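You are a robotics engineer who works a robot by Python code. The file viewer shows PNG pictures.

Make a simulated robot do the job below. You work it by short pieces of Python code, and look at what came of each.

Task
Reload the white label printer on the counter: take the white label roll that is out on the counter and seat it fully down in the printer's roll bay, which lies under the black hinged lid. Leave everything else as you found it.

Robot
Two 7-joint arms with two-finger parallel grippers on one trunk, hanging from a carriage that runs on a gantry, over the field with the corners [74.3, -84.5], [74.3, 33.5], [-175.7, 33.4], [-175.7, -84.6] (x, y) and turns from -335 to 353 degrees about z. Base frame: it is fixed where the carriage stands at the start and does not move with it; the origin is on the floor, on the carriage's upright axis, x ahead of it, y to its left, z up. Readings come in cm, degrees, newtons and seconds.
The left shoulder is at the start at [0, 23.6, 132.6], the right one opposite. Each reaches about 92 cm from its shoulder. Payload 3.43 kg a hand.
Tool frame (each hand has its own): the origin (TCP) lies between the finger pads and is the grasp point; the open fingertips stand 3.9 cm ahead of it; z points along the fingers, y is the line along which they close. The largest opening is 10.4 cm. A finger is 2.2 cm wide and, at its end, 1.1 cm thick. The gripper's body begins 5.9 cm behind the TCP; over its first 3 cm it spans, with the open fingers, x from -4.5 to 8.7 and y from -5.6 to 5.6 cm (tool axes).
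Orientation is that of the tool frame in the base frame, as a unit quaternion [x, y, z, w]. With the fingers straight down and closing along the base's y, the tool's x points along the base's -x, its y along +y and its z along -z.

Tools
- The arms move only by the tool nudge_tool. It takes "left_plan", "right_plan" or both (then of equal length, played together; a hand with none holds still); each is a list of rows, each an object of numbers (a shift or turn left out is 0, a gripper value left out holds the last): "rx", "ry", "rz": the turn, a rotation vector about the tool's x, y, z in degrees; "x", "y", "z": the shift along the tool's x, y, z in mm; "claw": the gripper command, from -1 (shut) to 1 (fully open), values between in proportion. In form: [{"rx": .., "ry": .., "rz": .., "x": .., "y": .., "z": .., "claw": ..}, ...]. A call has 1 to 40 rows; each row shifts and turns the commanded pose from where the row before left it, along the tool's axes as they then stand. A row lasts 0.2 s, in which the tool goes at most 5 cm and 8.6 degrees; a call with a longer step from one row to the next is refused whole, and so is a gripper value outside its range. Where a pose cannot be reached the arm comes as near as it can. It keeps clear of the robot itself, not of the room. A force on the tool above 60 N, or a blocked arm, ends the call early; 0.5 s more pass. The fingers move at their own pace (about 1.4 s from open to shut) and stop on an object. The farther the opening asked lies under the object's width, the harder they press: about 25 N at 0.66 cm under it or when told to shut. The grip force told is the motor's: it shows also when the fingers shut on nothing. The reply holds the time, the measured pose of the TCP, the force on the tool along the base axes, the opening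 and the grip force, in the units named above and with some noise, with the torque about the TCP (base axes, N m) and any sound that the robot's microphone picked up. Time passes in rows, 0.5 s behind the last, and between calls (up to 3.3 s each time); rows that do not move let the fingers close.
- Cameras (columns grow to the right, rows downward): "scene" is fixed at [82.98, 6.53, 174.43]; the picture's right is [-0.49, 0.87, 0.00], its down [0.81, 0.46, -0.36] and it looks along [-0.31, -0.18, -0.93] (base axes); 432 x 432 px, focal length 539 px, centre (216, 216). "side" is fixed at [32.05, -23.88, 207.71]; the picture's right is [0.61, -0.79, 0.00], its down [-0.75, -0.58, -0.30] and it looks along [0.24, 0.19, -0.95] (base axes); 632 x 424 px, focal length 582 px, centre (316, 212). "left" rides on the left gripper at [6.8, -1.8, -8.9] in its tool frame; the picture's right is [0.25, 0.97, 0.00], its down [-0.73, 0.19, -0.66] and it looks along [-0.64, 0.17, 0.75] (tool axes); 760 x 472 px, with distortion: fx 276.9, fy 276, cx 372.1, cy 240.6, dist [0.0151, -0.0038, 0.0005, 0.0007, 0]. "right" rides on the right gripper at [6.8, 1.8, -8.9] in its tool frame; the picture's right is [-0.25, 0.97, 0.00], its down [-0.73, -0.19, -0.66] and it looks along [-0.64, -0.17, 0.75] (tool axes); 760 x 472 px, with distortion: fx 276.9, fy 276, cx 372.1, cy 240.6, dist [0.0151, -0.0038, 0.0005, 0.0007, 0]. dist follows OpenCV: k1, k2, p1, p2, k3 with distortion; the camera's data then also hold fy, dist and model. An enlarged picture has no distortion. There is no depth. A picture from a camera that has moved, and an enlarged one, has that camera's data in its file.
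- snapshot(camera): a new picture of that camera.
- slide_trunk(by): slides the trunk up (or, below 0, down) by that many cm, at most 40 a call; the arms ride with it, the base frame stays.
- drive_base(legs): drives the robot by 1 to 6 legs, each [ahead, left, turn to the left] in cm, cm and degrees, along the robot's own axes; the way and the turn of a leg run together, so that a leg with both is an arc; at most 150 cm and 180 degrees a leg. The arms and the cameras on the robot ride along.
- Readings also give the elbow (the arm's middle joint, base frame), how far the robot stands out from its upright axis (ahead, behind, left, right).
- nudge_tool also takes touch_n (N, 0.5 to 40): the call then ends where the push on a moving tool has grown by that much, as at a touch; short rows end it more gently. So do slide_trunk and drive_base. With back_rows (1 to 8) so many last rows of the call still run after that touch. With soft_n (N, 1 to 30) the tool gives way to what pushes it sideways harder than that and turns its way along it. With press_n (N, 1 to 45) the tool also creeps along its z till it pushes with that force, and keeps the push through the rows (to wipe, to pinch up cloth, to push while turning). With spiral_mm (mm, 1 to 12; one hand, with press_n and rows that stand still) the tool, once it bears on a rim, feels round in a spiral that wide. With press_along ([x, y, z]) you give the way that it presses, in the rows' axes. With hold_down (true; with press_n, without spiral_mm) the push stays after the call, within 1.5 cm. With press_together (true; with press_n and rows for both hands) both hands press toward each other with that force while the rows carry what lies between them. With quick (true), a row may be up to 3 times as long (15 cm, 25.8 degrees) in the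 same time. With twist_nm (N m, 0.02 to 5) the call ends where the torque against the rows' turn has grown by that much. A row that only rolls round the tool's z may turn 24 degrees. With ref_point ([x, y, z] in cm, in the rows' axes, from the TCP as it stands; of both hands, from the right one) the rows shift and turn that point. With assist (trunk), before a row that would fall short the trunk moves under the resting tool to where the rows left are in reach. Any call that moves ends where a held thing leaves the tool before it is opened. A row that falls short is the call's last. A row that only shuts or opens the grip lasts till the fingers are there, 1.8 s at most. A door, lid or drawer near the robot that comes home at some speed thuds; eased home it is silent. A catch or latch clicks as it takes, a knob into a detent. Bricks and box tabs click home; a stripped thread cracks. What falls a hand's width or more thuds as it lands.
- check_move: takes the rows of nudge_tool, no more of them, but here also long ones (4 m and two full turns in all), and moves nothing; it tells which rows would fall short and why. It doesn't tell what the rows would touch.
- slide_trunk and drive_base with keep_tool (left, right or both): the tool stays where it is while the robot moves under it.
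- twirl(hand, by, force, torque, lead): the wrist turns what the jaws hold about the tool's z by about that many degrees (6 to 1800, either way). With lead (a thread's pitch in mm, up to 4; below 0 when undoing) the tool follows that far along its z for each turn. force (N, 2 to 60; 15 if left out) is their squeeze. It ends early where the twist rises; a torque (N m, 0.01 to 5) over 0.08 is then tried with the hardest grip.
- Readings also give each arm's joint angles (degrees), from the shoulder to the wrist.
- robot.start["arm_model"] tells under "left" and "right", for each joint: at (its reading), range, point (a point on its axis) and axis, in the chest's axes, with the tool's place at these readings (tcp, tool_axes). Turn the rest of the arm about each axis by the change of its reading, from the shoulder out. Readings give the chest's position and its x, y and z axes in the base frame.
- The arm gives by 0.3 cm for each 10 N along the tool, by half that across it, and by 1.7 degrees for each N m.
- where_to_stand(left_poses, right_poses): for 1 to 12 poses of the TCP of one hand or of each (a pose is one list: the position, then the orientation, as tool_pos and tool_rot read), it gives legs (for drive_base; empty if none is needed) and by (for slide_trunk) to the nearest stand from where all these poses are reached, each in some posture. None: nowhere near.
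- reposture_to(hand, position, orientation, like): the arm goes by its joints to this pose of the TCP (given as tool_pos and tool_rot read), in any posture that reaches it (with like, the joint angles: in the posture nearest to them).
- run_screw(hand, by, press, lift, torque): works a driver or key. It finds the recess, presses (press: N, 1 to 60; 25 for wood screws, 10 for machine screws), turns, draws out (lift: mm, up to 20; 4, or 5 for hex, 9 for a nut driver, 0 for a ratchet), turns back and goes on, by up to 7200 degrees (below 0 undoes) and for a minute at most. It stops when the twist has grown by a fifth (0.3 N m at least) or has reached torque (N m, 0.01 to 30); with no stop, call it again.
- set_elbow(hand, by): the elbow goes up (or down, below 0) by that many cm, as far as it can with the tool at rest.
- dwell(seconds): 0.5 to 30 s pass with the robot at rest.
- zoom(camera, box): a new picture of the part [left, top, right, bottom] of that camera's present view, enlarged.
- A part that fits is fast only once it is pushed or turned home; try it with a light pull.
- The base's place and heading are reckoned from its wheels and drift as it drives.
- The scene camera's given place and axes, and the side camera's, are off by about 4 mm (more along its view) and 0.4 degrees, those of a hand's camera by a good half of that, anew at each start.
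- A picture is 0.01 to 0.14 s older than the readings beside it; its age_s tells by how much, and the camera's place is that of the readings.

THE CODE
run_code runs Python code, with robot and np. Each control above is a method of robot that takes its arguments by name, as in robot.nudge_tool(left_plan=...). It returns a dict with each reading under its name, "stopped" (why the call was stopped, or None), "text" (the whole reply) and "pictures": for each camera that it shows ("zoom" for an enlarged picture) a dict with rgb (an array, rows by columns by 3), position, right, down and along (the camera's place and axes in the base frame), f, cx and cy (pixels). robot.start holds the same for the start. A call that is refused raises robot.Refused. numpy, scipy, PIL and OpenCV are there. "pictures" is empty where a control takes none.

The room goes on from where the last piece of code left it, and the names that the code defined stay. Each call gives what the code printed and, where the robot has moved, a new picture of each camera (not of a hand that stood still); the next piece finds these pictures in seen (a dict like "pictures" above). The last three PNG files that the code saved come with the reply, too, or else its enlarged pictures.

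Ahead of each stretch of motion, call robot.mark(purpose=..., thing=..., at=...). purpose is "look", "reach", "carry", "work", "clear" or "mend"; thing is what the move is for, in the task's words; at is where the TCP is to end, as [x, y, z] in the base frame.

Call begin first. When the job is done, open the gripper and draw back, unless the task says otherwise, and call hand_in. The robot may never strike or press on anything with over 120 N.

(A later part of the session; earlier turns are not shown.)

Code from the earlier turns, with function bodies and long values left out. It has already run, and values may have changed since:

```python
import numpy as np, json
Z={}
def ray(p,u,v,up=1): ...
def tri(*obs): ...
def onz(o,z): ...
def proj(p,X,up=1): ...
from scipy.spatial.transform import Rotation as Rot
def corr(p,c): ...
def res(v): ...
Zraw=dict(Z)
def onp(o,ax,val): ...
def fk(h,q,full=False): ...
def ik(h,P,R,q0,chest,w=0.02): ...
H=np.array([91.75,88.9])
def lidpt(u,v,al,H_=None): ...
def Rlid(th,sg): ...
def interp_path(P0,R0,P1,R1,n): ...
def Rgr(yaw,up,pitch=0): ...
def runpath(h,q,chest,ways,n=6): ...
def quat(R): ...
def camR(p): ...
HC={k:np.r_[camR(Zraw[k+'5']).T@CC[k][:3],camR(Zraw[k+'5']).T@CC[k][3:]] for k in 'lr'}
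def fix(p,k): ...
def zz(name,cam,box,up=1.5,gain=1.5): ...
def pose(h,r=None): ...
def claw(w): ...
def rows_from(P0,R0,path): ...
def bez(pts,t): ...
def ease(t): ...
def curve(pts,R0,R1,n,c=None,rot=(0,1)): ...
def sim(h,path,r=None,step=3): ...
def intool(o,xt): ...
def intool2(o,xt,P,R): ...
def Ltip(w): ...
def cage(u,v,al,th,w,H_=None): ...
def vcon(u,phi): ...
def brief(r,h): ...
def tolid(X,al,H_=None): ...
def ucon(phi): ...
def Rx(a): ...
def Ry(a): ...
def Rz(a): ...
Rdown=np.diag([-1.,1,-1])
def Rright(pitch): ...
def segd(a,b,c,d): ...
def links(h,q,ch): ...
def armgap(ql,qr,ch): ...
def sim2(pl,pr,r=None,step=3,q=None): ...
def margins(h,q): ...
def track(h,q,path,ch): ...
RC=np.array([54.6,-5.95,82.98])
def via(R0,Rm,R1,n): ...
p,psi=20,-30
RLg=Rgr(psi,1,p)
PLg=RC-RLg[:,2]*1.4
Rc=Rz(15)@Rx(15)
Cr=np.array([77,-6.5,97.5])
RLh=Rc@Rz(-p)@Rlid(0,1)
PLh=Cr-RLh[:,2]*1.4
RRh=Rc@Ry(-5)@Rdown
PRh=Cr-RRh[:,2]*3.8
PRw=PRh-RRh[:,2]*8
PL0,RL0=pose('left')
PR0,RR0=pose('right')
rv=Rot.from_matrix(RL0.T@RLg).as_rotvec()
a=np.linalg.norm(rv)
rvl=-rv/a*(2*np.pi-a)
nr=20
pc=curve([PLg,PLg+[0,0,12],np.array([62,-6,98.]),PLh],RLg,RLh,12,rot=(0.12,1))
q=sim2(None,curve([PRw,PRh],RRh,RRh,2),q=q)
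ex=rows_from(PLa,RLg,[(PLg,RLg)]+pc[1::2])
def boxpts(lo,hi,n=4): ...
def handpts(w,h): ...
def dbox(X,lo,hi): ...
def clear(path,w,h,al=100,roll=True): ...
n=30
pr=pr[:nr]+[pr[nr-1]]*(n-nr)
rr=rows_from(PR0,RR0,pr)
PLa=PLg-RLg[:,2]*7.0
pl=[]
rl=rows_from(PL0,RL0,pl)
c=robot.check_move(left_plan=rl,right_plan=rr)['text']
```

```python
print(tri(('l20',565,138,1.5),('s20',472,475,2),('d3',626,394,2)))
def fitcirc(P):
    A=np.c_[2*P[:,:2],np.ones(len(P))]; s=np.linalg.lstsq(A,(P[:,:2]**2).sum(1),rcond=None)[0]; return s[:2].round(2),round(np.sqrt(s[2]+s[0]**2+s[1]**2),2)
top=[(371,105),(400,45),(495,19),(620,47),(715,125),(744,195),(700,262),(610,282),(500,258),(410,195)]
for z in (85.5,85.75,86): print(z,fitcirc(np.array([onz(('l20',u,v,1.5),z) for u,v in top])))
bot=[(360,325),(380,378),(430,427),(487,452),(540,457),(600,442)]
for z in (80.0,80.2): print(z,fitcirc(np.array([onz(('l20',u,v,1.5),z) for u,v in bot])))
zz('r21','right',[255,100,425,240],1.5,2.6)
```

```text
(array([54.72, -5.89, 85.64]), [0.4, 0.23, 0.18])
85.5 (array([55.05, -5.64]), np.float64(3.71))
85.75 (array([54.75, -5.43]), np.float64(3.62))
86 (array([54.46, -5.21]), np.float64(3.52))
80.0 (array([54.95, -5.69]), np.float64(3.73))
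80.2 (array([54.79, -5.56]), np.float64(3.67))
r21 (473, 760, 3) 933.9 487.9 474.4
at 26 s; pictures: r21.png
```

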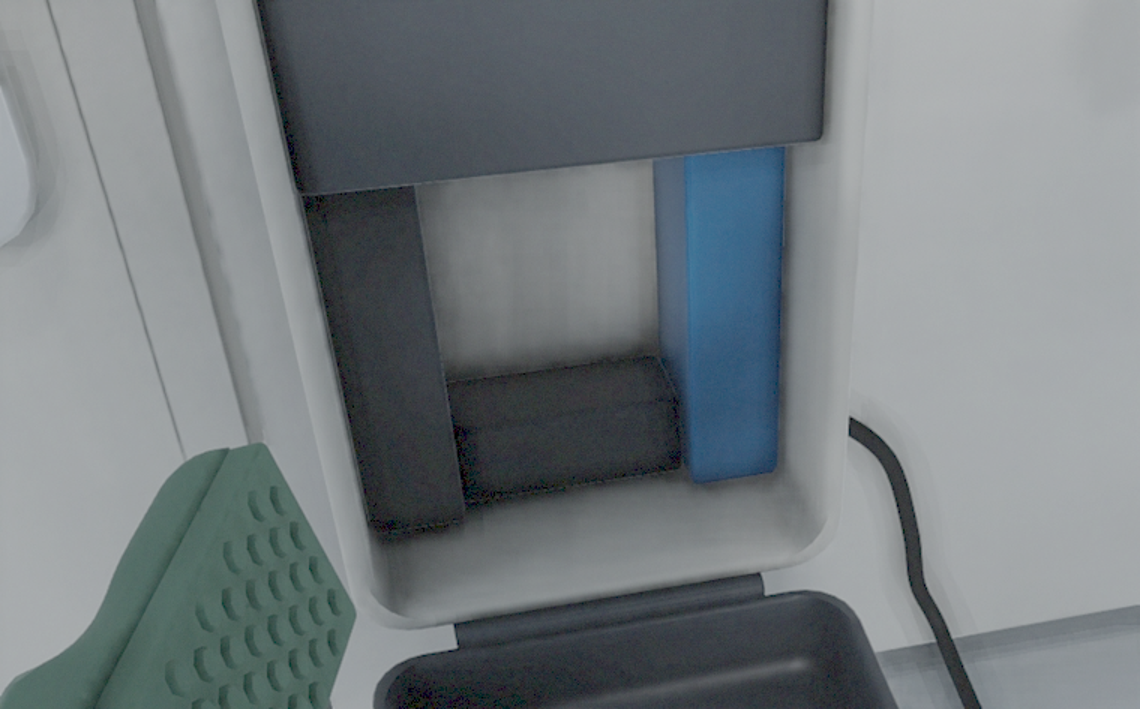

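```python
print('blue inner',onz(('r21',686,158,1.5),85),onz(('r21',694,480,1.5),85),'dark inner',onz(('r21',415,187,1.5),85),onz(('r21',464,520,1.5),85))
print('deck',onz(('r21',300,192,1.5),87.73),onz(('r21',821,139,1.5),87.73),'rear blk top',onz(('r21',570,414,1.5),84),'rear blk foot',onp(('r21',550,369,1.5),0,88.85))
RC=np.array([54.75,-5.55,82.98]); PLg=RC-RLg[:,2]*1.4
PL0,RL0=pose('left')
path=curve([PL0,PLg],RL0,RLg,6)
rows=rows_from(PL0,RL0,path)+[{'claw':-1}]
robot.mark(purpose='reach',thing='white label roll',at=PLg.round(1).tolist())
last=robot.nudge_tool(left_plan=rows); brief(last,'left')
zz('l22','left',[200,0,560,300],1.5)
```

```text
blue inner [82.17 -3.92 85.  ] [91.02 -3.87 85.  ] dark inner [ 82.21 -10.21  85.  ] [ 91.19 -10.23  85.  ]
deck [ 81.01 -12.62  87.73] [81.   -1.56 87.73] rear blk top [89.03 -7.   84.  ] rear blk foot [88.85 -7.13 81.78]
stopped None | t 29.3 pos [53.51, -4.87, 83.5] rot [0.792, -0.216, 0.551, 0.15] F [-0.1, -0.1, 0.2] T [0.02, -0.01, 0.0] w 7.18 gf 24.2 q [-70.8, -58.4, 38.5, 93.2, 90.2, 44.9, 79.8]
    left joints allow a turn about the tool's z of: [260.0, -90.0]
    chest position: [29.92, -0.13, 130.32]
l22 (473, 760, 3) 437.6 368.0 378.4
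at 29 s; pictures: scene, left, side, l22.png
```

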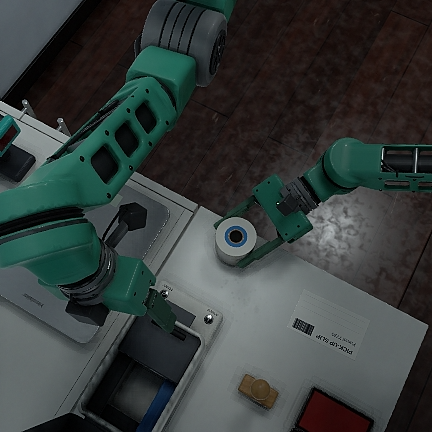

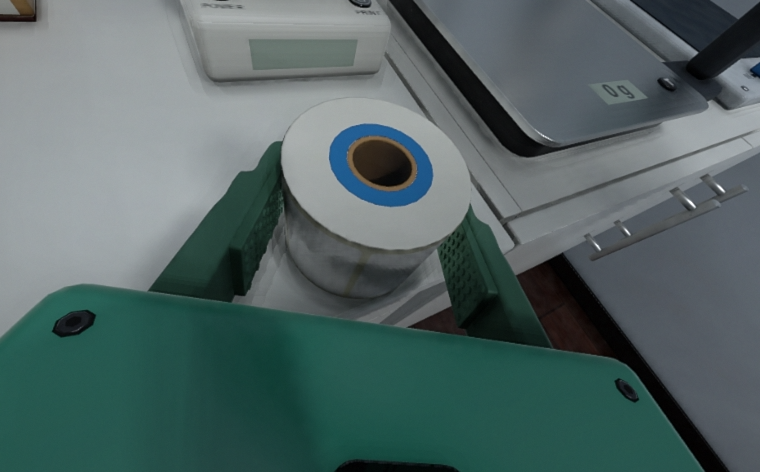

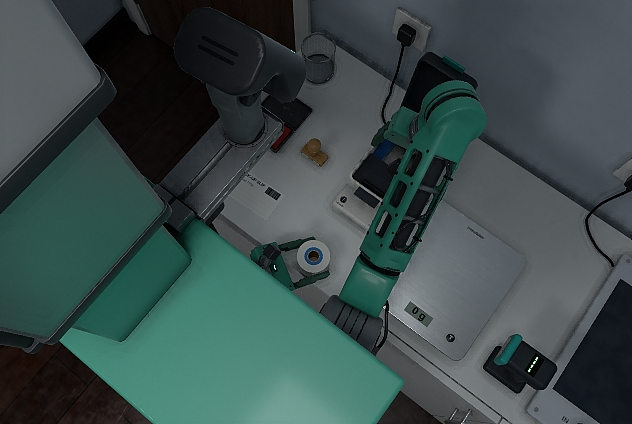

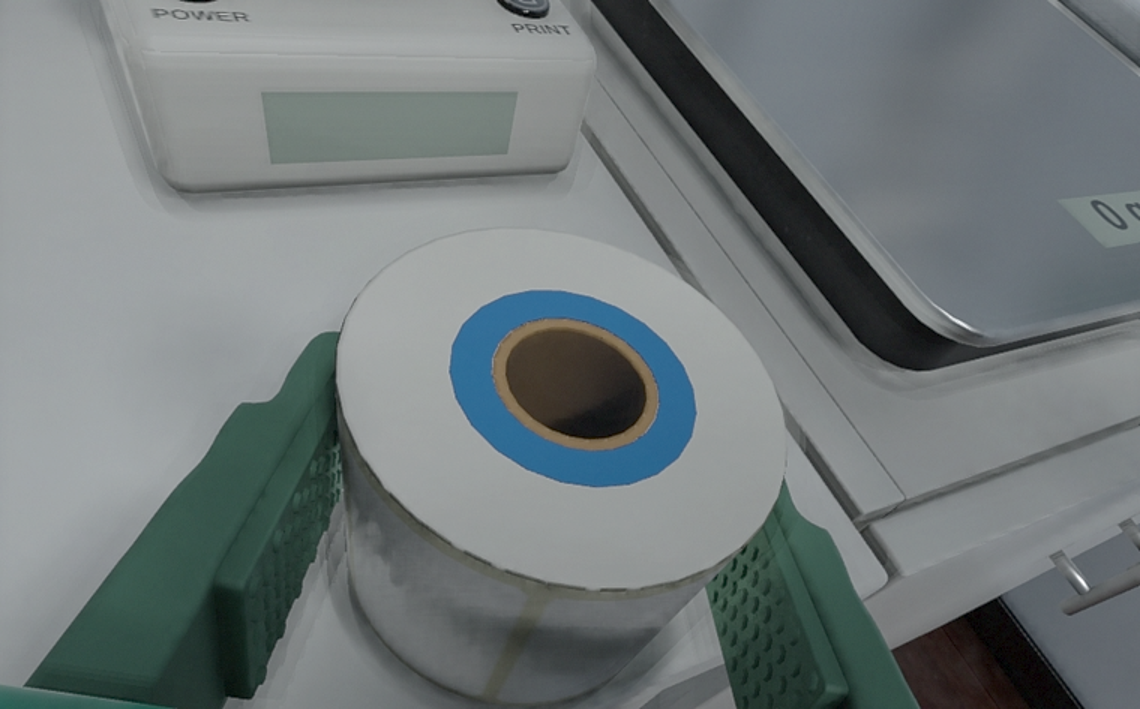

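```python
PL0,RL0=pose('left')
top=[(337,370),(365,285),(430,243),(510,228),(620,247),(720,305),(775,390),(786,460),(750,540),(690,578),(610,590),(480,558),(385,485)]
print(fitcirc(np.array([onz(('l22',u,v,1.5),85.76) for u,v in top])))
cc,_=fitcirc(np.array([onz(('l22',u,v,1.5),85.76) for u,v in top]))
rollL=RL0.T@(np.r_[cc,82.98]-PL0); axL=RL0.T@np.array([0,0,1.]); print(rollL,axL)
PLh=Cr-RLh@rollL
pc=curve([PL0,PL0+[0,0,12],np.array([62,-6,98.]),PLh],RL0,RLh,18,rot=(0.12,0.97))
rows=rows_from(PL0,RL0,pc); print(max(np.linalg.norm([r['rx'],r['ry'],r['rz']]) for r in rows),clear(pc,7.2,'left',roll=False))
c=robot.check_move(left_plan=rows)['text']; print(c)
if c.startswith('every row is in reach'):
    robot.mark(purpose='carry',thing='white label roll',at=PLh.round(1).tolist())
    last=robot.nudge_tool(left_plan=rows); brief(last,'left'); brief(last,'right')
    zz('l23','left',[200,0,560,300],1.5)
    zz('r23','right',[220,0,560,280],1.5)
```

```text
(array([55.14, -5.2 ]), np.float64(3.66))
[ 0.05901001 -0.54253372  1.65480361] [ 9.37564311e-01 -4.31990928e-04 -3.47811696e-01]
6.738196346204227 {'counter': (2.44, 0), 'wall': (25.0, 17), 'body': (3.73, 16), 'nose': (7.45, 0), 'lip': (4.17, 14), 'stamp': (10.64, 17), 'scale': (8.6, 0), 'lid': (13.99, 17), 'tab': (18.63, 17)}
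every row is in reach
stopped stopped in row 12 (left hand): the held thing left the tool; the commanded pose is now the measured one | t 32.0 pos [60.8, -5.41, 96.15] rot [0.74, 0.13, 0.577, 0.322] F [-0.5, 0.6, 0.1] T [-0.03, -0.01, -0.04] w 2.89 gf 0.2 q [-63.6, -51.1, 37.2, 102.6, 85.2, 52.4, 109.9]
    left joints allow a turn about the tool's z of: [290.0, -60.0]
    chest position: [29.78, 0.04, 130.3]
    stopped in row 12 (left hand): the held thing left the tool; the commanded pose is now the measured one
stopped stopped in row 12 (left hand): the held thing left the tool; the commanded pose is now the measured one | t 32.0 pos [76.62, -9.46, 108.81] rot [-0.126, 0.983, 0.134, 0.026] F [0.3, 1.4, 0.0] T [-0.04, -0.06, 0.0] w 8.43 gf 0.1 q [-10.3, -13.2, 87.3, 46.3, 130.8, 154.8, 117.4]
    left joints allow a turn about the tool's z of: [290.0, -60.0]
    chest position: [29.78, 0.04, 130.3]
    stopped in row 12 (left hand): the held thing left the tool; the commanded pose is now the measured one
l23 (473, 760, 3) 437.6 368.0 378.4
r23 (473, 760, 3) 469.1 350.4 405.6
at 32 s; pictures: scene, left, side, l23.png, r23.png
```

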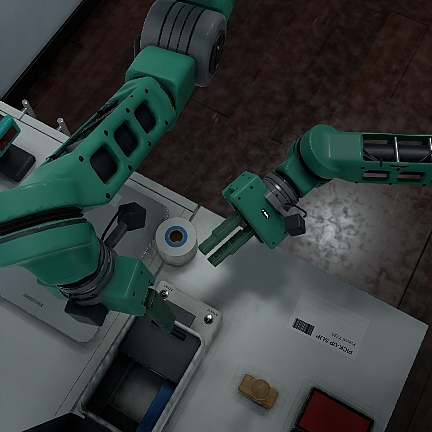

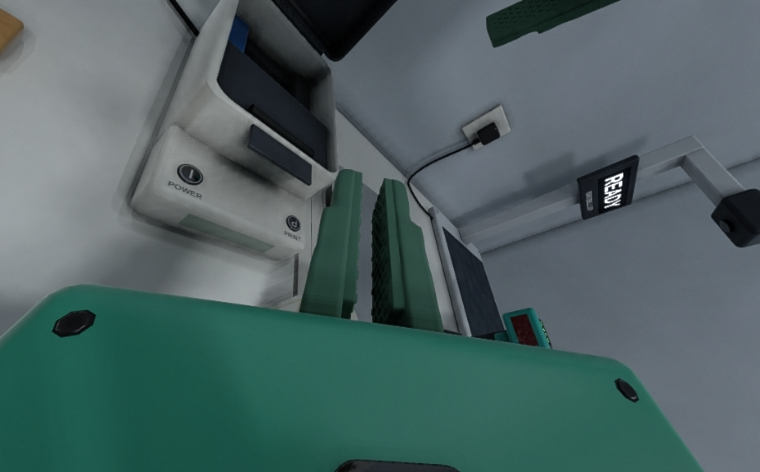

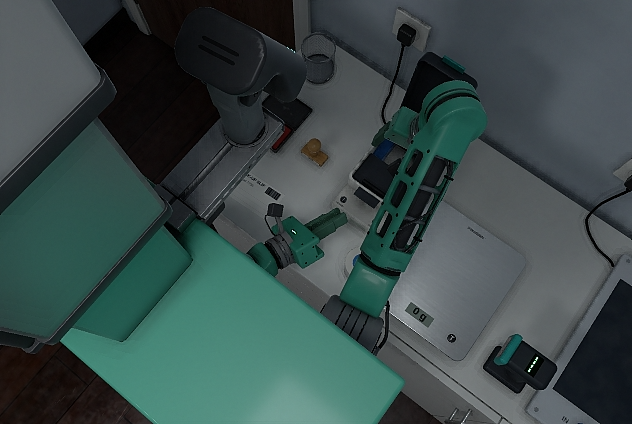

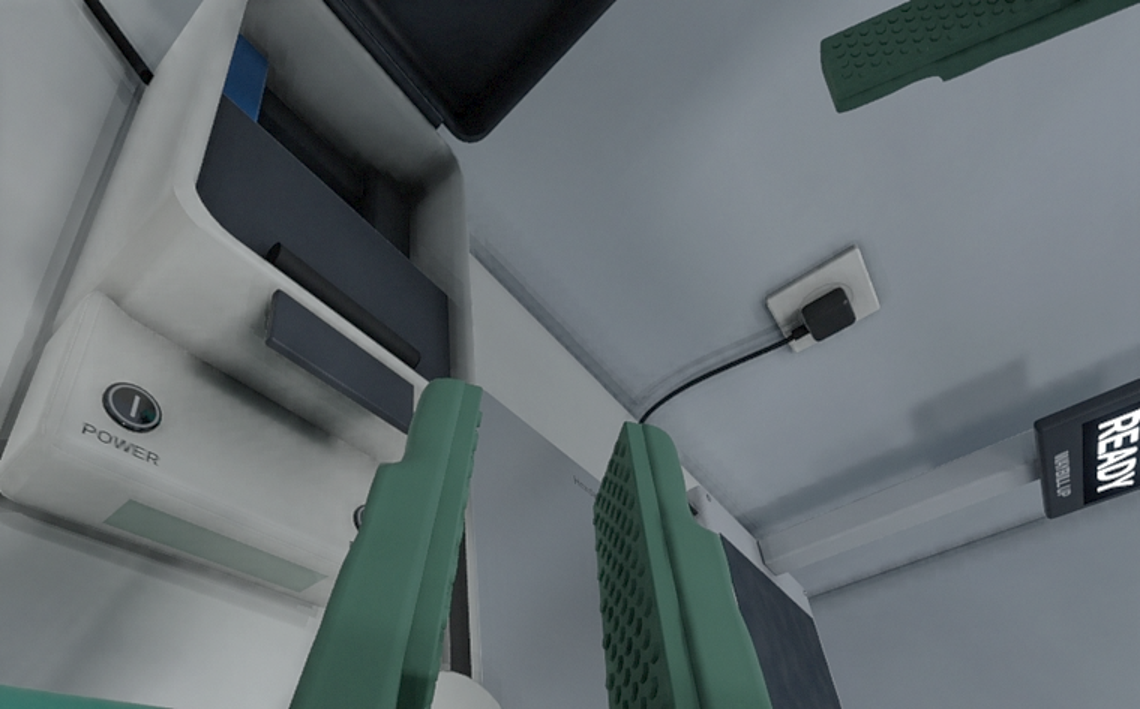

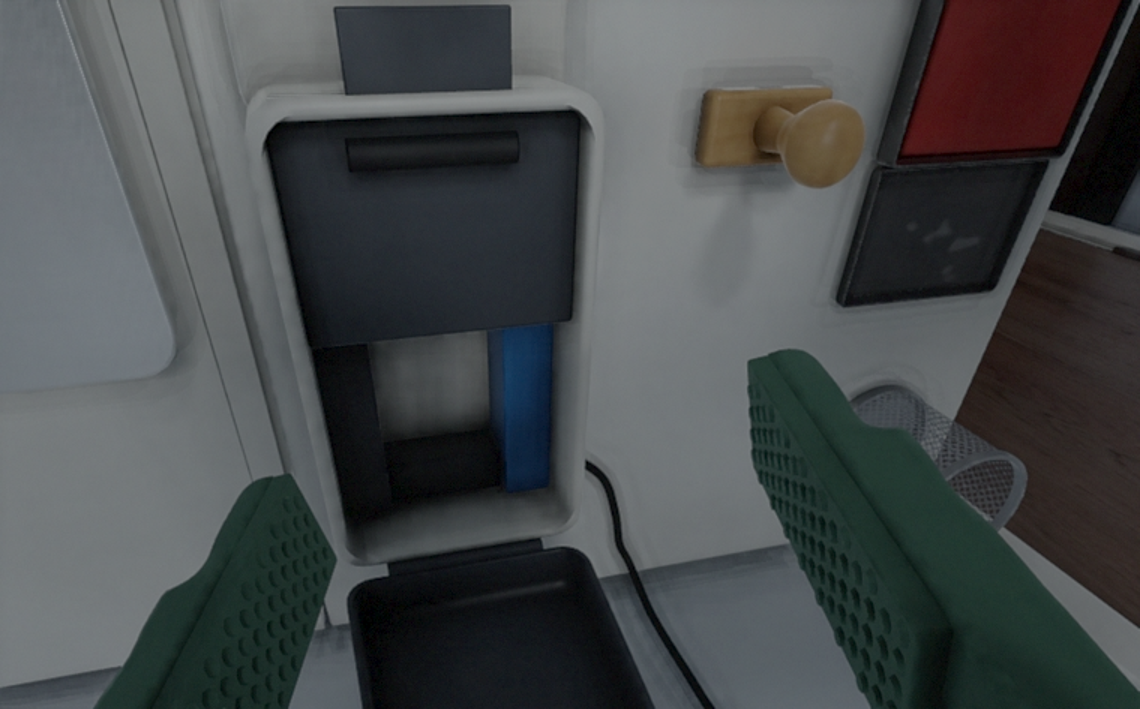

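```python
print(last['text'])
zz('s24','scene',[130,195,230,295],2.2)
zz('d24','side',[300,200,420,320],2)
zz('l24','left',[250,130,470,340],1.5)
```

```text
clock: 32.0
left_tool_pos: [60.8, -5.41, 96.15]
left_tool_rot: [0.74, 0.13, 0.577, 0.322]
left_force: [-0.5, 0.6, 0.1]
left_wrist_torque: [-0.03, -0.01, -0.04]
left_grip_width: 2.89
left_grasp_force: 0.2
left_joint angles: [-63.6, -51.1, 37.2, 102.6, 85.2, 52.4, 109.9]
left_elbow: [24.5, 35.29, 103.48]
right_tool_pos: [76.62, -9.46, 108.81]
right_tool_rot: [-0.126, 0.983, 0.134, 0.026]
right_force: [0.3, 1.4, 0.0]
right_wrist_torque: [-0.04, -0.06, 0.0]
right_grip_width: 8.43
right_grasp_force: 0.1
right_joint angles: [-10.3, -13.2, 87.3, 46.3, 130.8, 154.8, 117.4]
right_elbow: [42.21, -21.51, 113.7]
left joints allow a turn about the tool's z of: [290.0, -60.0]
trunk travel left (down, up): [-31.6, 32.4]
robot x, y, heading: [29.97, 0.07, -0.2]
stands out: [52.8, 13.6, 43.8, 31.7]
chest position: [29.78, 0.04, 130.3]
chest axes: [[1.0, -0.0036, -0.0007], [0.0036, 1.0, 0.001], [0.0007, -0.001, 1.0]]
stopped in row 12 (left hand): the held thing left the tool; the commanded pose is now the measured one
s24 (432, 432, 3) 2330.3 371.5 90.7
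d24 (424, 632, 3) 2058.0 160.5 42.4
l24 (473, 760, 3) 622.4 407.1 248.8
at 32 s; pictures: s24.png, d24.png, l24.png
```

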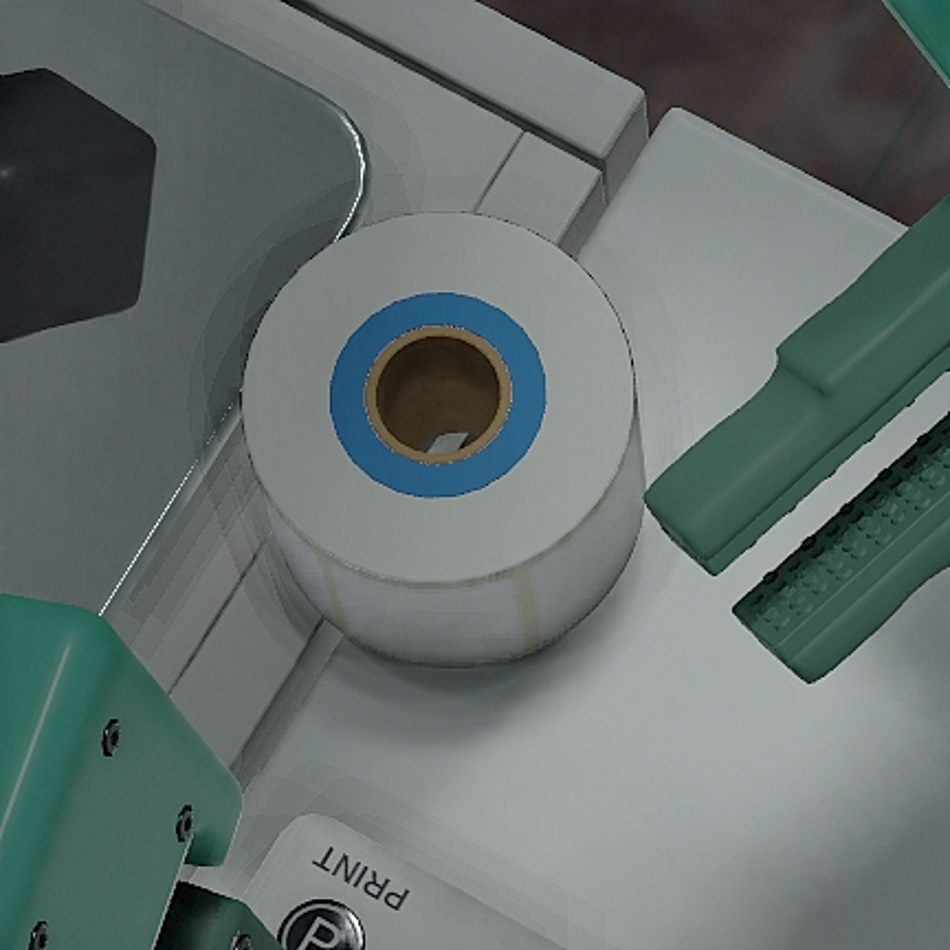

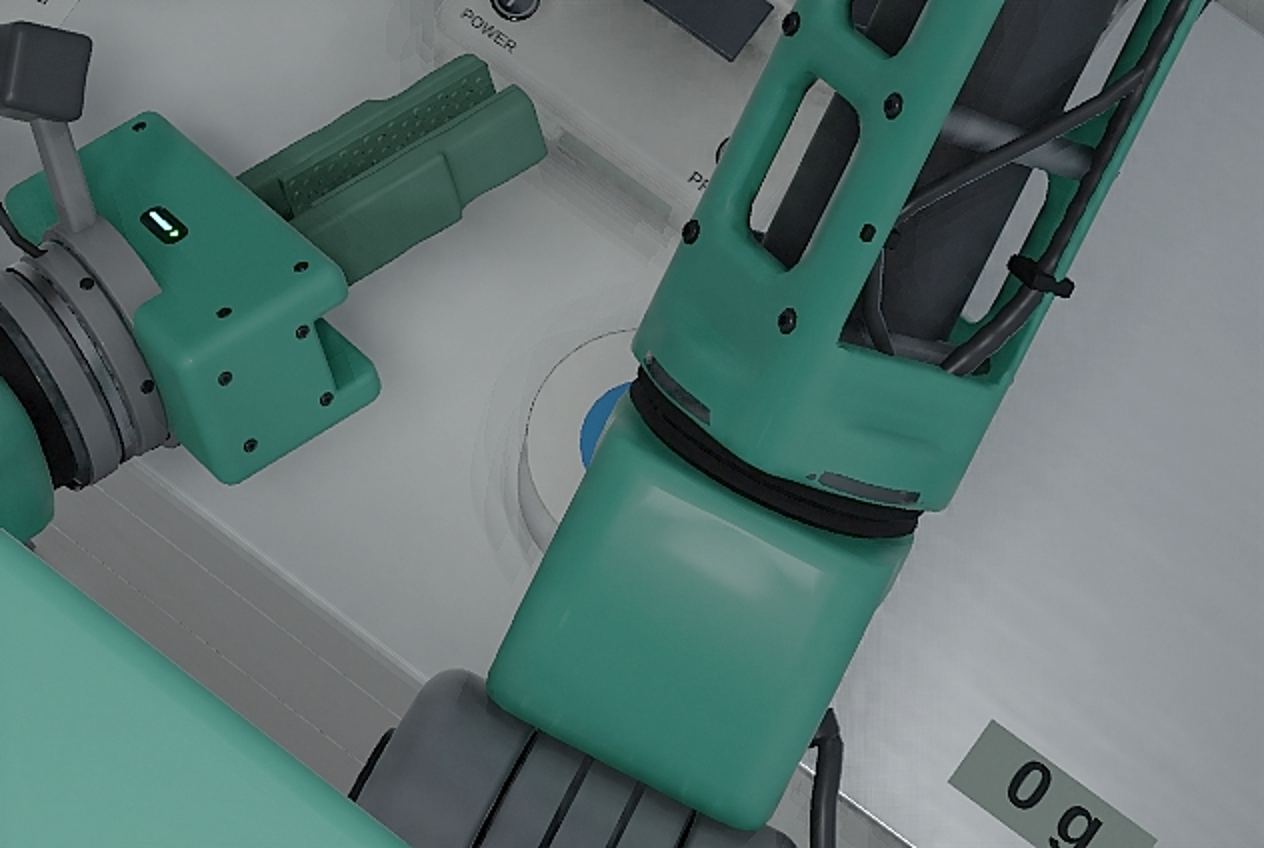

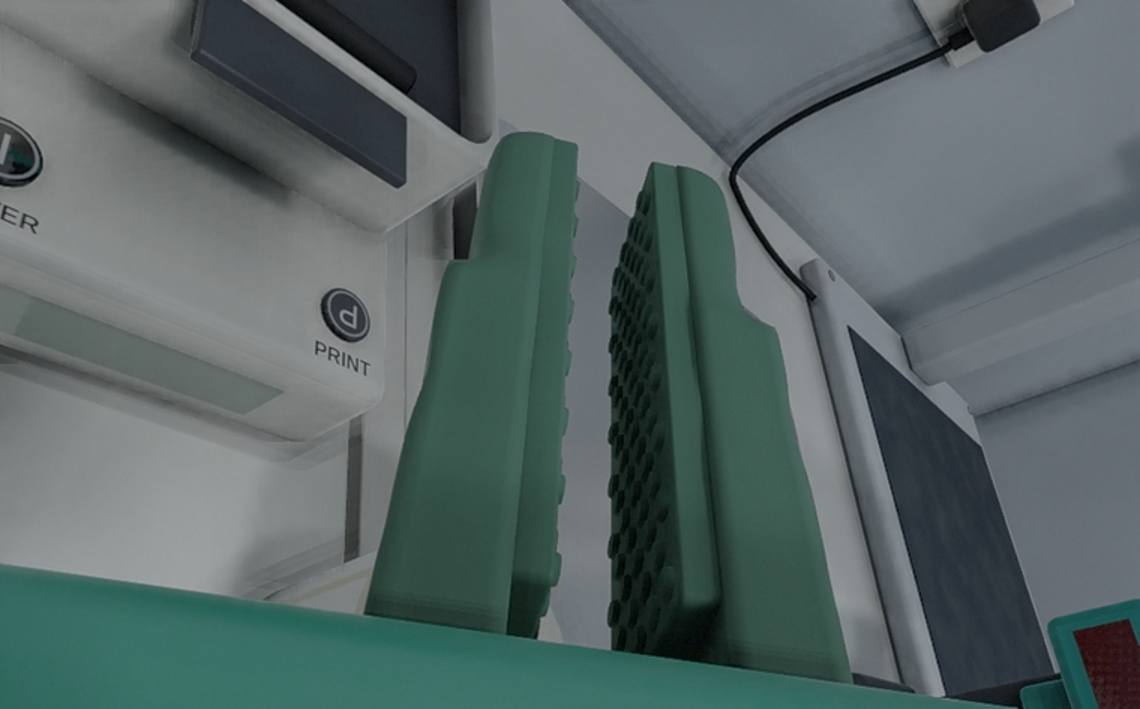

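```python
top=[(243,400),(275,295),(350,230),(445,212),(550,245),(615,310),(637,400),(600,505),(520,565),(430,583),(330,553),(265,485)]
for z in (85.76,86.2): print(z,fitcirc(np.array([onz(('s24',u,v,2.2),z) for u,v in top])), 'side',fitcirc(np.array([onz(('d24',u,v,2),z) for u,v in [(635,329),(580,345),(540,385),(526,440),(535,490),(552,522)]])))
print('cab corner',onz(('s24',676,108,2.2),80.2),'other cab',tri(('s24',641,90,2.2),('l20',836,333,1.5)))
S0=fix(robot.start['pictures']['scene'],'s'); D0=fix(robot.start['pictures']['side'],'d'); R0p=fix(robot.start['pictures']['right'],'r')
print('scale T button',tri((S0,69.5,174.5),(D0,450.5,338),(R0p,300.5,275.5)))
for z in (82.5,83): print(z,'scale edge',[onz(('s24',u,v,2.2),z).tolist() for u,v in [(300,80),(355,125),(362,190),(230,420),(105,610)]])
print('nose corner',onz(('s24',305,815,2.2),84.0),'P',onz(('s24',322,940,2.2),84.28))
# hand-camera check by the fingertips
def intool3(p,u,v,up,xt,P,R):
    c,d=ray(p,u,v,up); c=R.T@(c-P); d=R.T@d; return (c+d*(xt-c[0])/d[0]).round(2)
Pq=np.array([47.88,-2.02,85.73]);Rq=Rot.from_quat([0.791,-0.21,0.555,0.149]).as_matrix()
for nm,p in (('fixed',Z['l20']),('raw',Zraw['l20'])): print(nm,intool3(p,223,211,1.5,1.0,Pq,Rq),intool3(p,842,362,1.5,1.0,Pq,Rq),intool3(p,223,333,1.5,-1.0,Pq,Rq),intool3(p,789,455,1.5,-1.0,Pq,Rq))
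Pq,Rq=pose('right')
for nm,p in (('fixed',Z['r23']),('raw',Zraw['r23'])): print(nm,intool3(p,291,475,1.5,1.0,Pq,Rq),intool3(p,748,361,1.5,1.0,Pq,Rq),intool3(p,336,555,1.5,-1.0,Pq,Rq),intool3(p,749,465,1.5,-1.0,Pq,Rq))
print(HC)
```

```text
85.76 (array([ 59.87, -14.77]), np.float64(3.6)) side (array([ 59.84, -14.86]), np.float64(3.68))
86.2 (array([ 59.98, -14.67]), np.float64(3.59)) side (array([ 59.74, -14.89]), np.float64(3.67))
cab corner [ 50.93 -15.13  80.2 ] other cab (array([ 51.88, -15.07,  80.91]), [0.91, 0.91])
scale T button (array([ 58.73, -38.76,  83.91]), [0.02, 0.01, 0.03])
82.5 scale edge [[54.81, -21.25, 82.5], [55.09, -19.83, 82.5], [56.18, -19.01, 82.5], [61.41, -18.74, 82.5], [65.74, -18.79, 82.5]]
83 scale edge [[54.97, -21.1, 83.0], [55.24, -19.69, 83.0], [56.33, -18.87, 83.0], [61.53, -18.6, 83.0], [65.84, -18.65, 83.0]]
nose corner [ 67.5  -13.15  84.  ] P [ 69.35 -11.62  84.28]
fixed [ 1.   -5.82  4.02] [1.   5.26 4.09] [-1.   -5.71  3.63] [-1.    5.07  3.78]
raw [ 1.   -5.64  3.93] [1.   5.16 4.04] [-1.   -5.55  3.64] [-1.    5.03  3.81]
fixed [ 1.   -4.27  2.93] [1.   4.21 3.08] [-1.   -4.29  3.01] [-1.    4.12  3.02]
raw [ 1.   -4.39  2.85] [1.   4.24 3.01] [-1.   -4.38  2.88] [-1.    4.13  2.89]
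{'l': array([-0.00713847,  0.04398741, -0.31560227, -0.03751575, -0.11895295,
        0.0306485 ]), 'r': array([ 0.05125418, -0.09136514,  0.28151572,  0.11888607, -0.05333041,
        0.00238543])}
at 32 s; pictures: none, as the robot has not moved
```

```python
HC['l'][:3]+=camR(Zraw['l20']).T@(Rot.from_quat([0.791,-0.21,0.555,0.149]).as_matrix()@np.array([0,0.28,0]))
last=robot.snapshot(camera='scene') if False else last
RC=np.array([59.95,-14.7,82.98])
RRg=Rz(10)@Rlid(90,-1); PRg=np.array([RC[0],RC[1],85.1]); offR=85.1-82.98
PRa=PRg+[0,0,7.5]
psiL=-15; Cr=np.array([62.5,-3,93.])
RRh=Rz(psiL+90)@Rlid(90,-1); PRh=Cr+[0,0,offR]
RLh=Rz(psiL)@Rlid(0,-1); PLh=Cr-RLh[:,2]*(0.9+Ltip(5.6)); PLw=PLh-RLh[:,2]*7.5
PL0,RL0=pose('left'); PR0,RR0=pose('right')
print(np.degrees(Rot.from_matrix(RL0.T@RLh).as_rotvec()),np.degrees(Rot.from_matrix(RR0.T@RRg).as_rotvec()))
n=20
pl=curve([PL0,PL0-RL0[:,2]*6+[0,3,0],PLw],RL0,RLh,n,claw(8.2))
pr=curve([PR0,np.array([66,-15,108.]),PRa+[0,0,6],PRa],RR0,RRg,n,claw(9.6),rot=(0,0.85))
q=sim2(pl,pr)
def handgap(a,wa,b,wb):
    A=handpts(wa,'left')@a[1].T+a[0]; B=handpts(wb,'right')@b[1].T+b[0]; return np.linalg.norm(A[:,None]-B[None],axis=2).min()
print('hand gap',[round(handgap(a,8.2,b,9.6),1) for a,b in zip(pl,pr)])
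print(clear(pl,8.2,'left'));print(clear(pr,9.6,'right'))
q=sim2(None,curve([PRa,PRg],RRg,RRg,2),q=q)
pc=curve([PRg,PRg+[0,0,9],PRh],RRg,RRh,10,rot=(0.2,1)); q=sim2(None,pc,q=q)
print('hand gap',[round(handgap(pl[-1],8.2,b,7.2),1) for b in pc], handgap((PLh,RLh),8.2,(PRh,RRh),7.2))
q=sim2(curve([PLw,PLh],RLh,RLh,2),None,q=q)
RRw=Rlid(85,-1); PRw=np.array([74,-27,112.])
q=sim2(None,curve([PRh,PRh+[0,0,14],PRw],RRh,RRw,6,rot=(0.3,1)),q=q)
BAY=np.array([84.95,-7.05,85.0])
for th in (70,):
    t=np.radians(th); z=np.array([np.cos(t),0,-np.sin(t)]); y=np.array([0,-1.,0]); RLp=np.c_[np.cross(y,z),y,z]
    PLp=BAY-z*(0.9+Ltip(5.6))
    pp=curve([PLh,PLh+[5,-1,9],PLp+[0,0,14],PLp+[0,0,8]],RLh,RLp,12)+curve([PLp+[0,0,8],PLp],RLp,RLp,3)
    sim2(pp,None,q=q); print(clear(pp[:12],5.6,'left',roll=False),clear(pp[12:],5.6,'left',roll=False))
rl=rows_from(PL0,RL0,pl); rr=rows_from(PR0,RR0,pr)
print(max(np.linalg.norm([r['rx'],r['ry'],r['rz']]) for r in rl))
print(robot.check_move(left_plan=rl,right_plan=rr)['text'])
```

```text
[  8.6466838    6.01052384 128.57686331] [  8.35696004  15.0643545  -84.8148336 ]
0 L 0.0 [-64. -52.  38. 103.  85.  53. 106.] R 0.0 [-10. -17.  91.  46. 130. 156. 113.] gap 26.9
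3 L 0.0 [-67. -56.  40. 103.  81.  58.  91.] R 0.0 [ -9. -29.  95.  54. 121. 164.  91.] gap 27.8
4 L 0.0 [-68. -57.  40. 103.  80.  60.  85.] R 0.4 [ -9. -33.  95.  58. 120. 164.  86.] gap 27.9
5 L 0.0 [-69. -59.  41. 103.  78.  62.  78.] R 0.6 [ -9. -38.  95.  62. 119. 164.  80.] gap 28.2
6 L 0.0 [-71. -60.  42. 103.  77.  64.  72.] R 0.6 [-10. -42.  95.  66. 117. 164.  74.] gap 28.2
7 L 0.0 [-72. -61.  42. 103.  75.  66.  65.] R 0.4 [-10. -46.  95.  69. 116. 164.  68.] gap 27.8
9 L 0.0 [-75. -63.  44. 102.  72.  71.  51.] R 0.0 [-11. -52.  93.  75. 117. 161.  58.] gap 26.8
12 L 0.0 [-79. -65.  45.  99.  67.  77.  30.] R 0.0 [-13. -58.  87.  84. 121. 150.  50.] gap 25.3
15 L 0.0 [-83. -66.  45.  97.  63.  82.  11.] R 0.0 [-16. -61.  81.  89. 126. 140.  43.] gap 24.3
18 L 0.0 [-86. -66.  46.  95.  60.  85.  -4.] R 0.0 [-16. -60.  76.  90. 130. 135.  46.] gap 24.3
19 L 0.0 [-87. -66.  46.  94.  60.  86.  -8.] R 0.0 [-16. -59.  75.  90. 130. 134.  47.] gap 24.4
hand gap [np.float64(12.9), np.float64(11.9), np.float64(10.8), np.float64(9.7), np.float64(8.6), np.float64(7.7), np.float64(7.1), np.float64(6.7), np.float64(6.5), np.float64(6.3), np.float64(6.5), np.float64(7.1), np.float64(7.9), np.float64(8.8), np.float64(9.8), np.float64(10.4), np.float64(9.9), np.float64(9.5), np.float64(9.1), np.float64(8.8)]
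{'counter': (6.9, 19), 'wall': (39.02, 0), 'body': (8.78, 0), 'nose': (7.76, 0), 'lip': (7.29, 0), 'stamp': (11.7, 0), 'scale': (14.74, 7), 'lid': (27.2, 0), 'tab': (34.88, 0), 'roll': (8.1, 9)}
{'counter': (8.69, 19), 'wall': (22.21, 0), 'body': (6.8, 19), 'nose': (4.53, 19), 'lip': (5.59, 19), 'stamp': (19.46, 19), 'scale': (5.47, 19), 'lid': (15.66, 0), 'tab': (17.71, 0), 'roll': (3.32, 19)}
0 L 0 [-87. -66.  46.  94.  60.  86.  -8.] R 0.0 [-16. -57.  70.  88. 135. 127.  51.] gap 23.5
1 L 0 [-87. -66.  46.  94.  60.  86.  -8.] R 0.0 [-16. -54.  65.  86. 139. 120.  56.] gap 23.2
0 L 0 [-87. -66.  46.  94.  60.  86.  -8.] R 0.0 [-16. -55.  66.  87. 138. 122.  54.] gap 23.2
3 L 0 [-87. -66.  46.  94.  60.  86.  -8.] R 0.0 [-19. -57.  75.  86. 133. 130.  38.] gap 23.0
6 L 0 [-87. -66.  46.  94.  60.  86.  -8.] R 0.0 [-26. -56.  84.  77. 130. 134.  12.] gap 22.2
9 L 0 [-87. -66.  46.  94.  60.  86.  -8.] R 0.0 [-32. -48.  88.  66. 130. 135.  -3.] gap 21.8
hand gap [np.float64(8.5), np.float64(8.3), np.float64(8.2), np.float64(7.8), np.float64(6.8), np.float64(5.7), np.float64(4.9), np.float64(4.4), np.float64(4.3), np.float64(4.3)] 2.1428229864155997
0 L 0.0 [-76. -63.  46.  92.  61.  73.  -3.] R 0 [-32. -48.  88.  66. 130. 135.  -3.] gap 18.5
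1 L 0.0 [-67. -59.  46.  90.  63.  63.  -0.] R 0 [-32. -48.  88.  66. 130. 135.  -3.] gap 15.5
0 L 0 [-67. -59.  46.  90.  63.  63.  -0.] R 0.0 [-31. -50.  95.  64. 125. 141.  -8.] gap 18.2
2 L 0 [-67. -59.  46.  90.  63.  63.  -0.] R 0.7 [-22. -45.  95.  71. 106. 164. -16.] gap 26.7
3 L 0 [-67. -59.  46.  90.  63.  63.  -0.] R 1.9 [-13. -43.  95.  72. 106. 164.  -4.] gap 31.9
4 L 0 [-67. -59.  46.  90.  63.  63.  -0.] R 2.2 [ -3. -36.  95.  66. 106. 164.   5.] gap 32.6
5 L 0 [-67. -59.  46.  90.  63.  63.  -0.] R 1.7 [  5. -26.  95.  56. 106. 164.  11.] gap 33.6
0 L 0.0 [-67. -59.  49.  91.  69.  66.  -3.] R 0 [  5. -26.  95.  56. 106. 164.  11.] gap 31.5
3 L 0.0 [-60. -49.  59.  87.  91.  77. -14.] R 0 [  5. -26.  95.  56. 106. 164.  11.] gap 22.8
6 L 0.0 [-47. -22.  63.  67. 109.  95. -18.] R 0 [  5. -26.  95.  56. 106. 164.  11.] gap 19.5
9 L 0.0 [-37.   3.  56.  49. 125. 106. -10.] R 0 [  5. -26.  95.  56. 106. 164.  11.] gap 18.4
12 L 0.0 [-33.   9.  50.  45. 136. 105.  -1.] R 0 [  5. -26.  95.  56. 106. 164.  11.] gap 20.7
14 L 0.0 [-33.   9.  44.  44. 140.  96.   4.] R 0 [  5. -26.  95.  56. 106. 164.  11.] gap 22.6
{'counter': (8.78, 0), 'wall': (14.39, 11), 'body': (4.57, 11), 'nose': (7.0, 0), 'lip': (6.31, 3), 'stamp': (12.05, 1), 'scale': (12.43, 11), 'lid': (5.02, 11), 'tab': (7.63, 11)} {'counter': (5.27, 2), 'wall': (14.39, 0), 'body': (-3.43, 2), 'nose': (9.4, 2), 'lip': (6.27, 2), 'stamp': (9.27, 2), 'scale': (8.18, 2), 'lid': (3.63, 2), 'tab': (8.4, 0)}
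7.727789334602749
right hand would fall short: row 6 (row 6: joint 3, 6 at its end (1 is at the shoulder); short by 1.6 cm and 6.0 degrees; another posture of the arm reaches the last pose; with assist the robot looks for a place from which the rows are in reach)
at 32 s; pictures: scene, side
```

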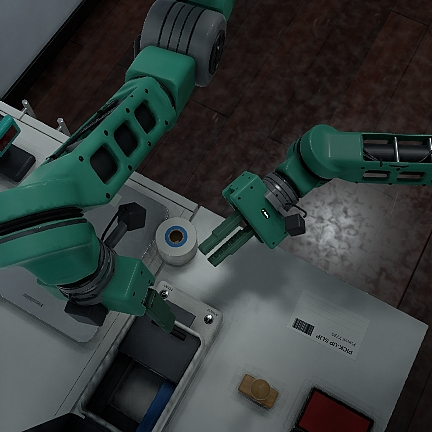

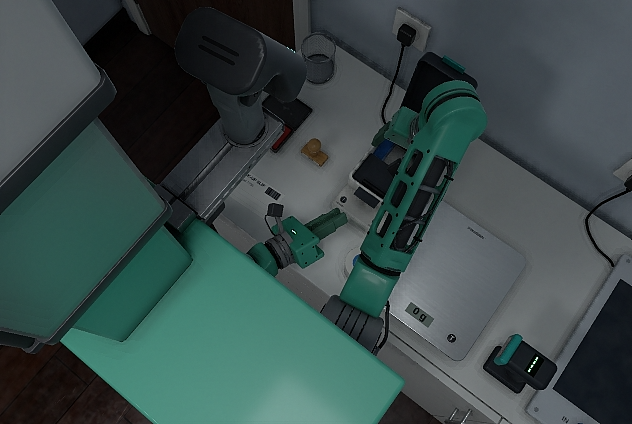

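```python
pr=curve([PR0,np.array([74,-14,101.]),PRa+[1,0,6],PRa],RR0,RRg,n,claw(9.6),rot=(0.08,0.9))
print('hand gap',min(handgap(a,8.2,b,9.6) for a,b in zip(pl,pr)),clear(pr,9.6,'right'))
rr=rows_from(PR0,RR0,pr)
c=robot.check_move(left_plan=rl,right_plan=rr)['text']; print(c)
if c.startswith('every row is in reach'):
    robot.mark(purpose='mend',thing='white label roll',at=PRa.round(1).tolist())
    last=robot.nudge_tool(left_plan=rl,right_plan=rr); brief(last,'left'); brief(last,'right')
    zz('r25','right',[220,40,560,320],1.5)
    zz('l25','left',[120,40,560,340],1.5)
```

```text
hand gap 6.033698389750507 {'counter': (8.69, 19), 'wall': (21.76, 0), 'body': (5.6, 13), 'nose': (4.53, 19), 'lip': (5.47, 16), 'stamp': (18.58, 6), 'scale': (5.47, 19), 'lid': (14.92, 0), 'tab': (16.95, 0), 'roll': (3.32, 19)}
every row is in reach
stopped None | t 36.8 pos [51.77, -0.37, 93.05] rot [0.431, -0.559, 0.56, -0.434] F [-0.6, -0.5, 1.6] T [0.01, -0.03, -0.03] w 8.16 gf 0.0 q [-86.4, -64.9, 45.3, 93.2, 59.4, 86.4, -8.0]
    left joints allow a turn about the tool's z of: [160.0, -180.0]
    right joints allow a turn about the tool's z of: [150.0, -220.0]
    chest position: [29.8, -0.07, 130.47]
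stopped None | t 36.8 pos [60.21, -14.8, 92.72] rot [0.765, -0.644, 0.002, 0.001] F [0.0, 0.5, -0.3] T [0.01, 0.02, 0.03] w 9.64 gf 0.1 q [-16.6, -67.2, 86.6, 82.0, 134.8, 126.8, 51.5]
    left joints allow a turn about the tool's z of: [160.0, -180.0]
    right joints allow a turn about the tool's z of: [150.0, -220.0]
    chest position: [29.8, -0.07, 130.47]
r25 (473, 760, 3) 468.1 350.4 338.1
l25 (473, 760, 3) 436.8 430.1 315.6
at 37 s; pictures: scene, right, left, side, r25.png, l25.png
```

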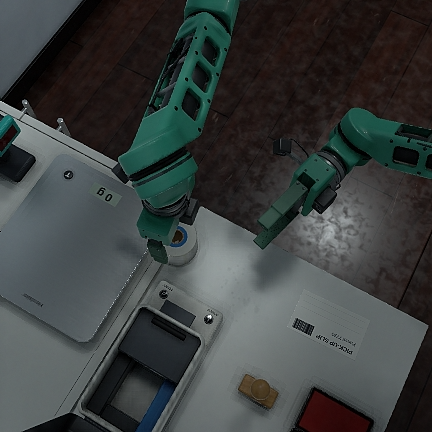

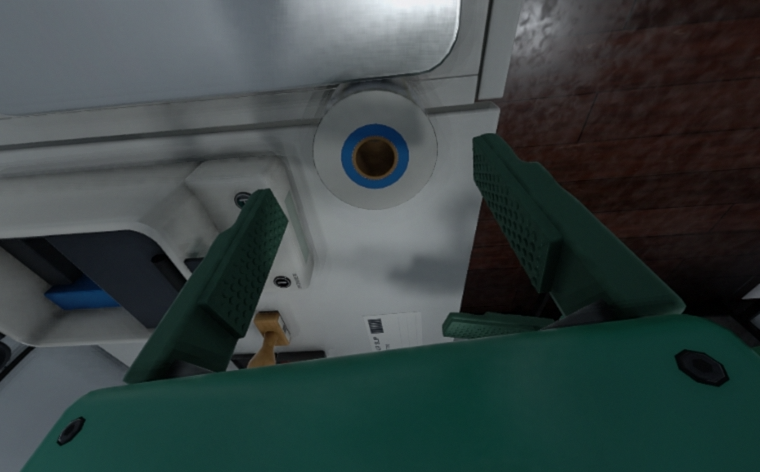

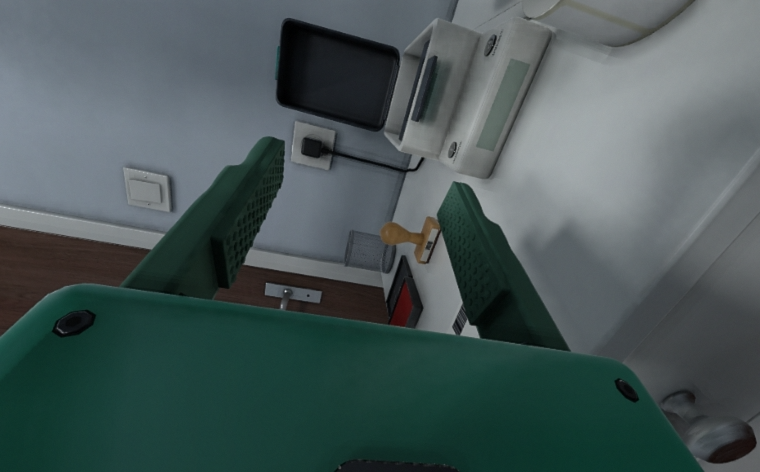

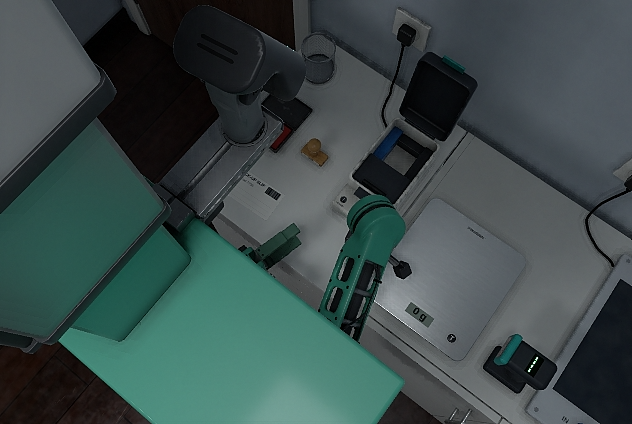

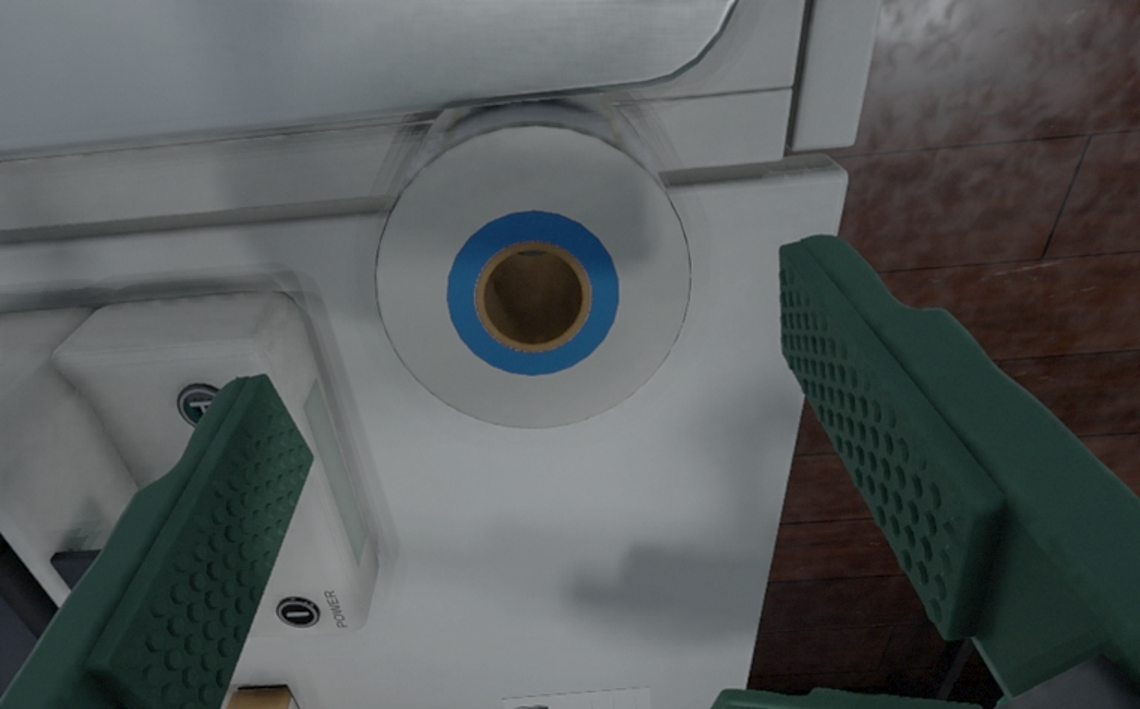

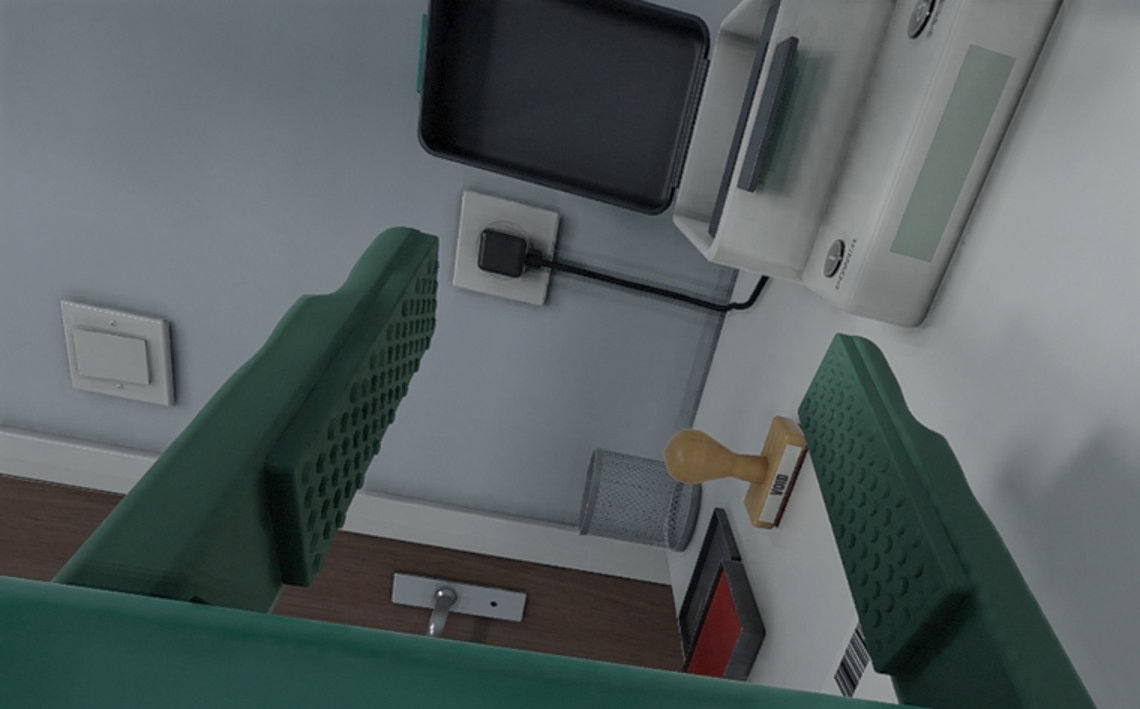

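```python
top=[(376,280),(398,198),(455,145),(530,126),(610,147),(668,198),(691,275),(668,355),(610,408),(535,428),(460,410),(400,360)]
cc,r_=fitcirc(np.array([onz(('r25',u,v,1.5),85.76) for u,v in top])); print(cc,r_)
print(tri(('r25',534,297,1.5),('s24',438,394,2.2)), 'I',onz(('r25',298,612,1.5),84.28))
PR0,RR0=pose('right')
if np.linalg.norm(cc-RC[:2])<0.7 and abs(r_-3.6)<0.15:
    PRg=np.r_[(cc*0.7+RC[:2]*0.3),85.1]
    rows=rows_from(PR0,RR0,curve([PR0,PRg+[0,0,4],PRg],RR0,RRg,6))+[{'claw':-1}]
    robot.mark(purpose='mend',thing='white label roll',at=PRg.round(1).tolist())
    last=robot.nudge_tool(right_plan=rows); brief(last,'right')
    zz('r26','right',[200,80,560,360],1.5)
```

```text
[ 60.04 -14.7 ] 3.6
(array([ 59.96, -14.78,  85.91]), [0.05, 0.05]) I [69.54 -2.76 84.28]
stopped None | t 39.7 pos [60.03, -14.74, 84.91] rot [0.768, -0.64, -0.001, -0.001] F [1.3, -0.6, 0.0] T [0.0, 0.0, -0.02] w 7.12 gf 24.2 q [-16.5, -56.8, 69.1, 83.0, 140.8, 117.0, 56.7]
    right joints allow a turn about the tool's z of: [120.0, -230.0]
    chest position: [29.98, 0.04, 130.47]
r26 (473, 760, 3) 467.5 367.1 270.9
at 40 s; pictures: scene, right, side, r26.png
```

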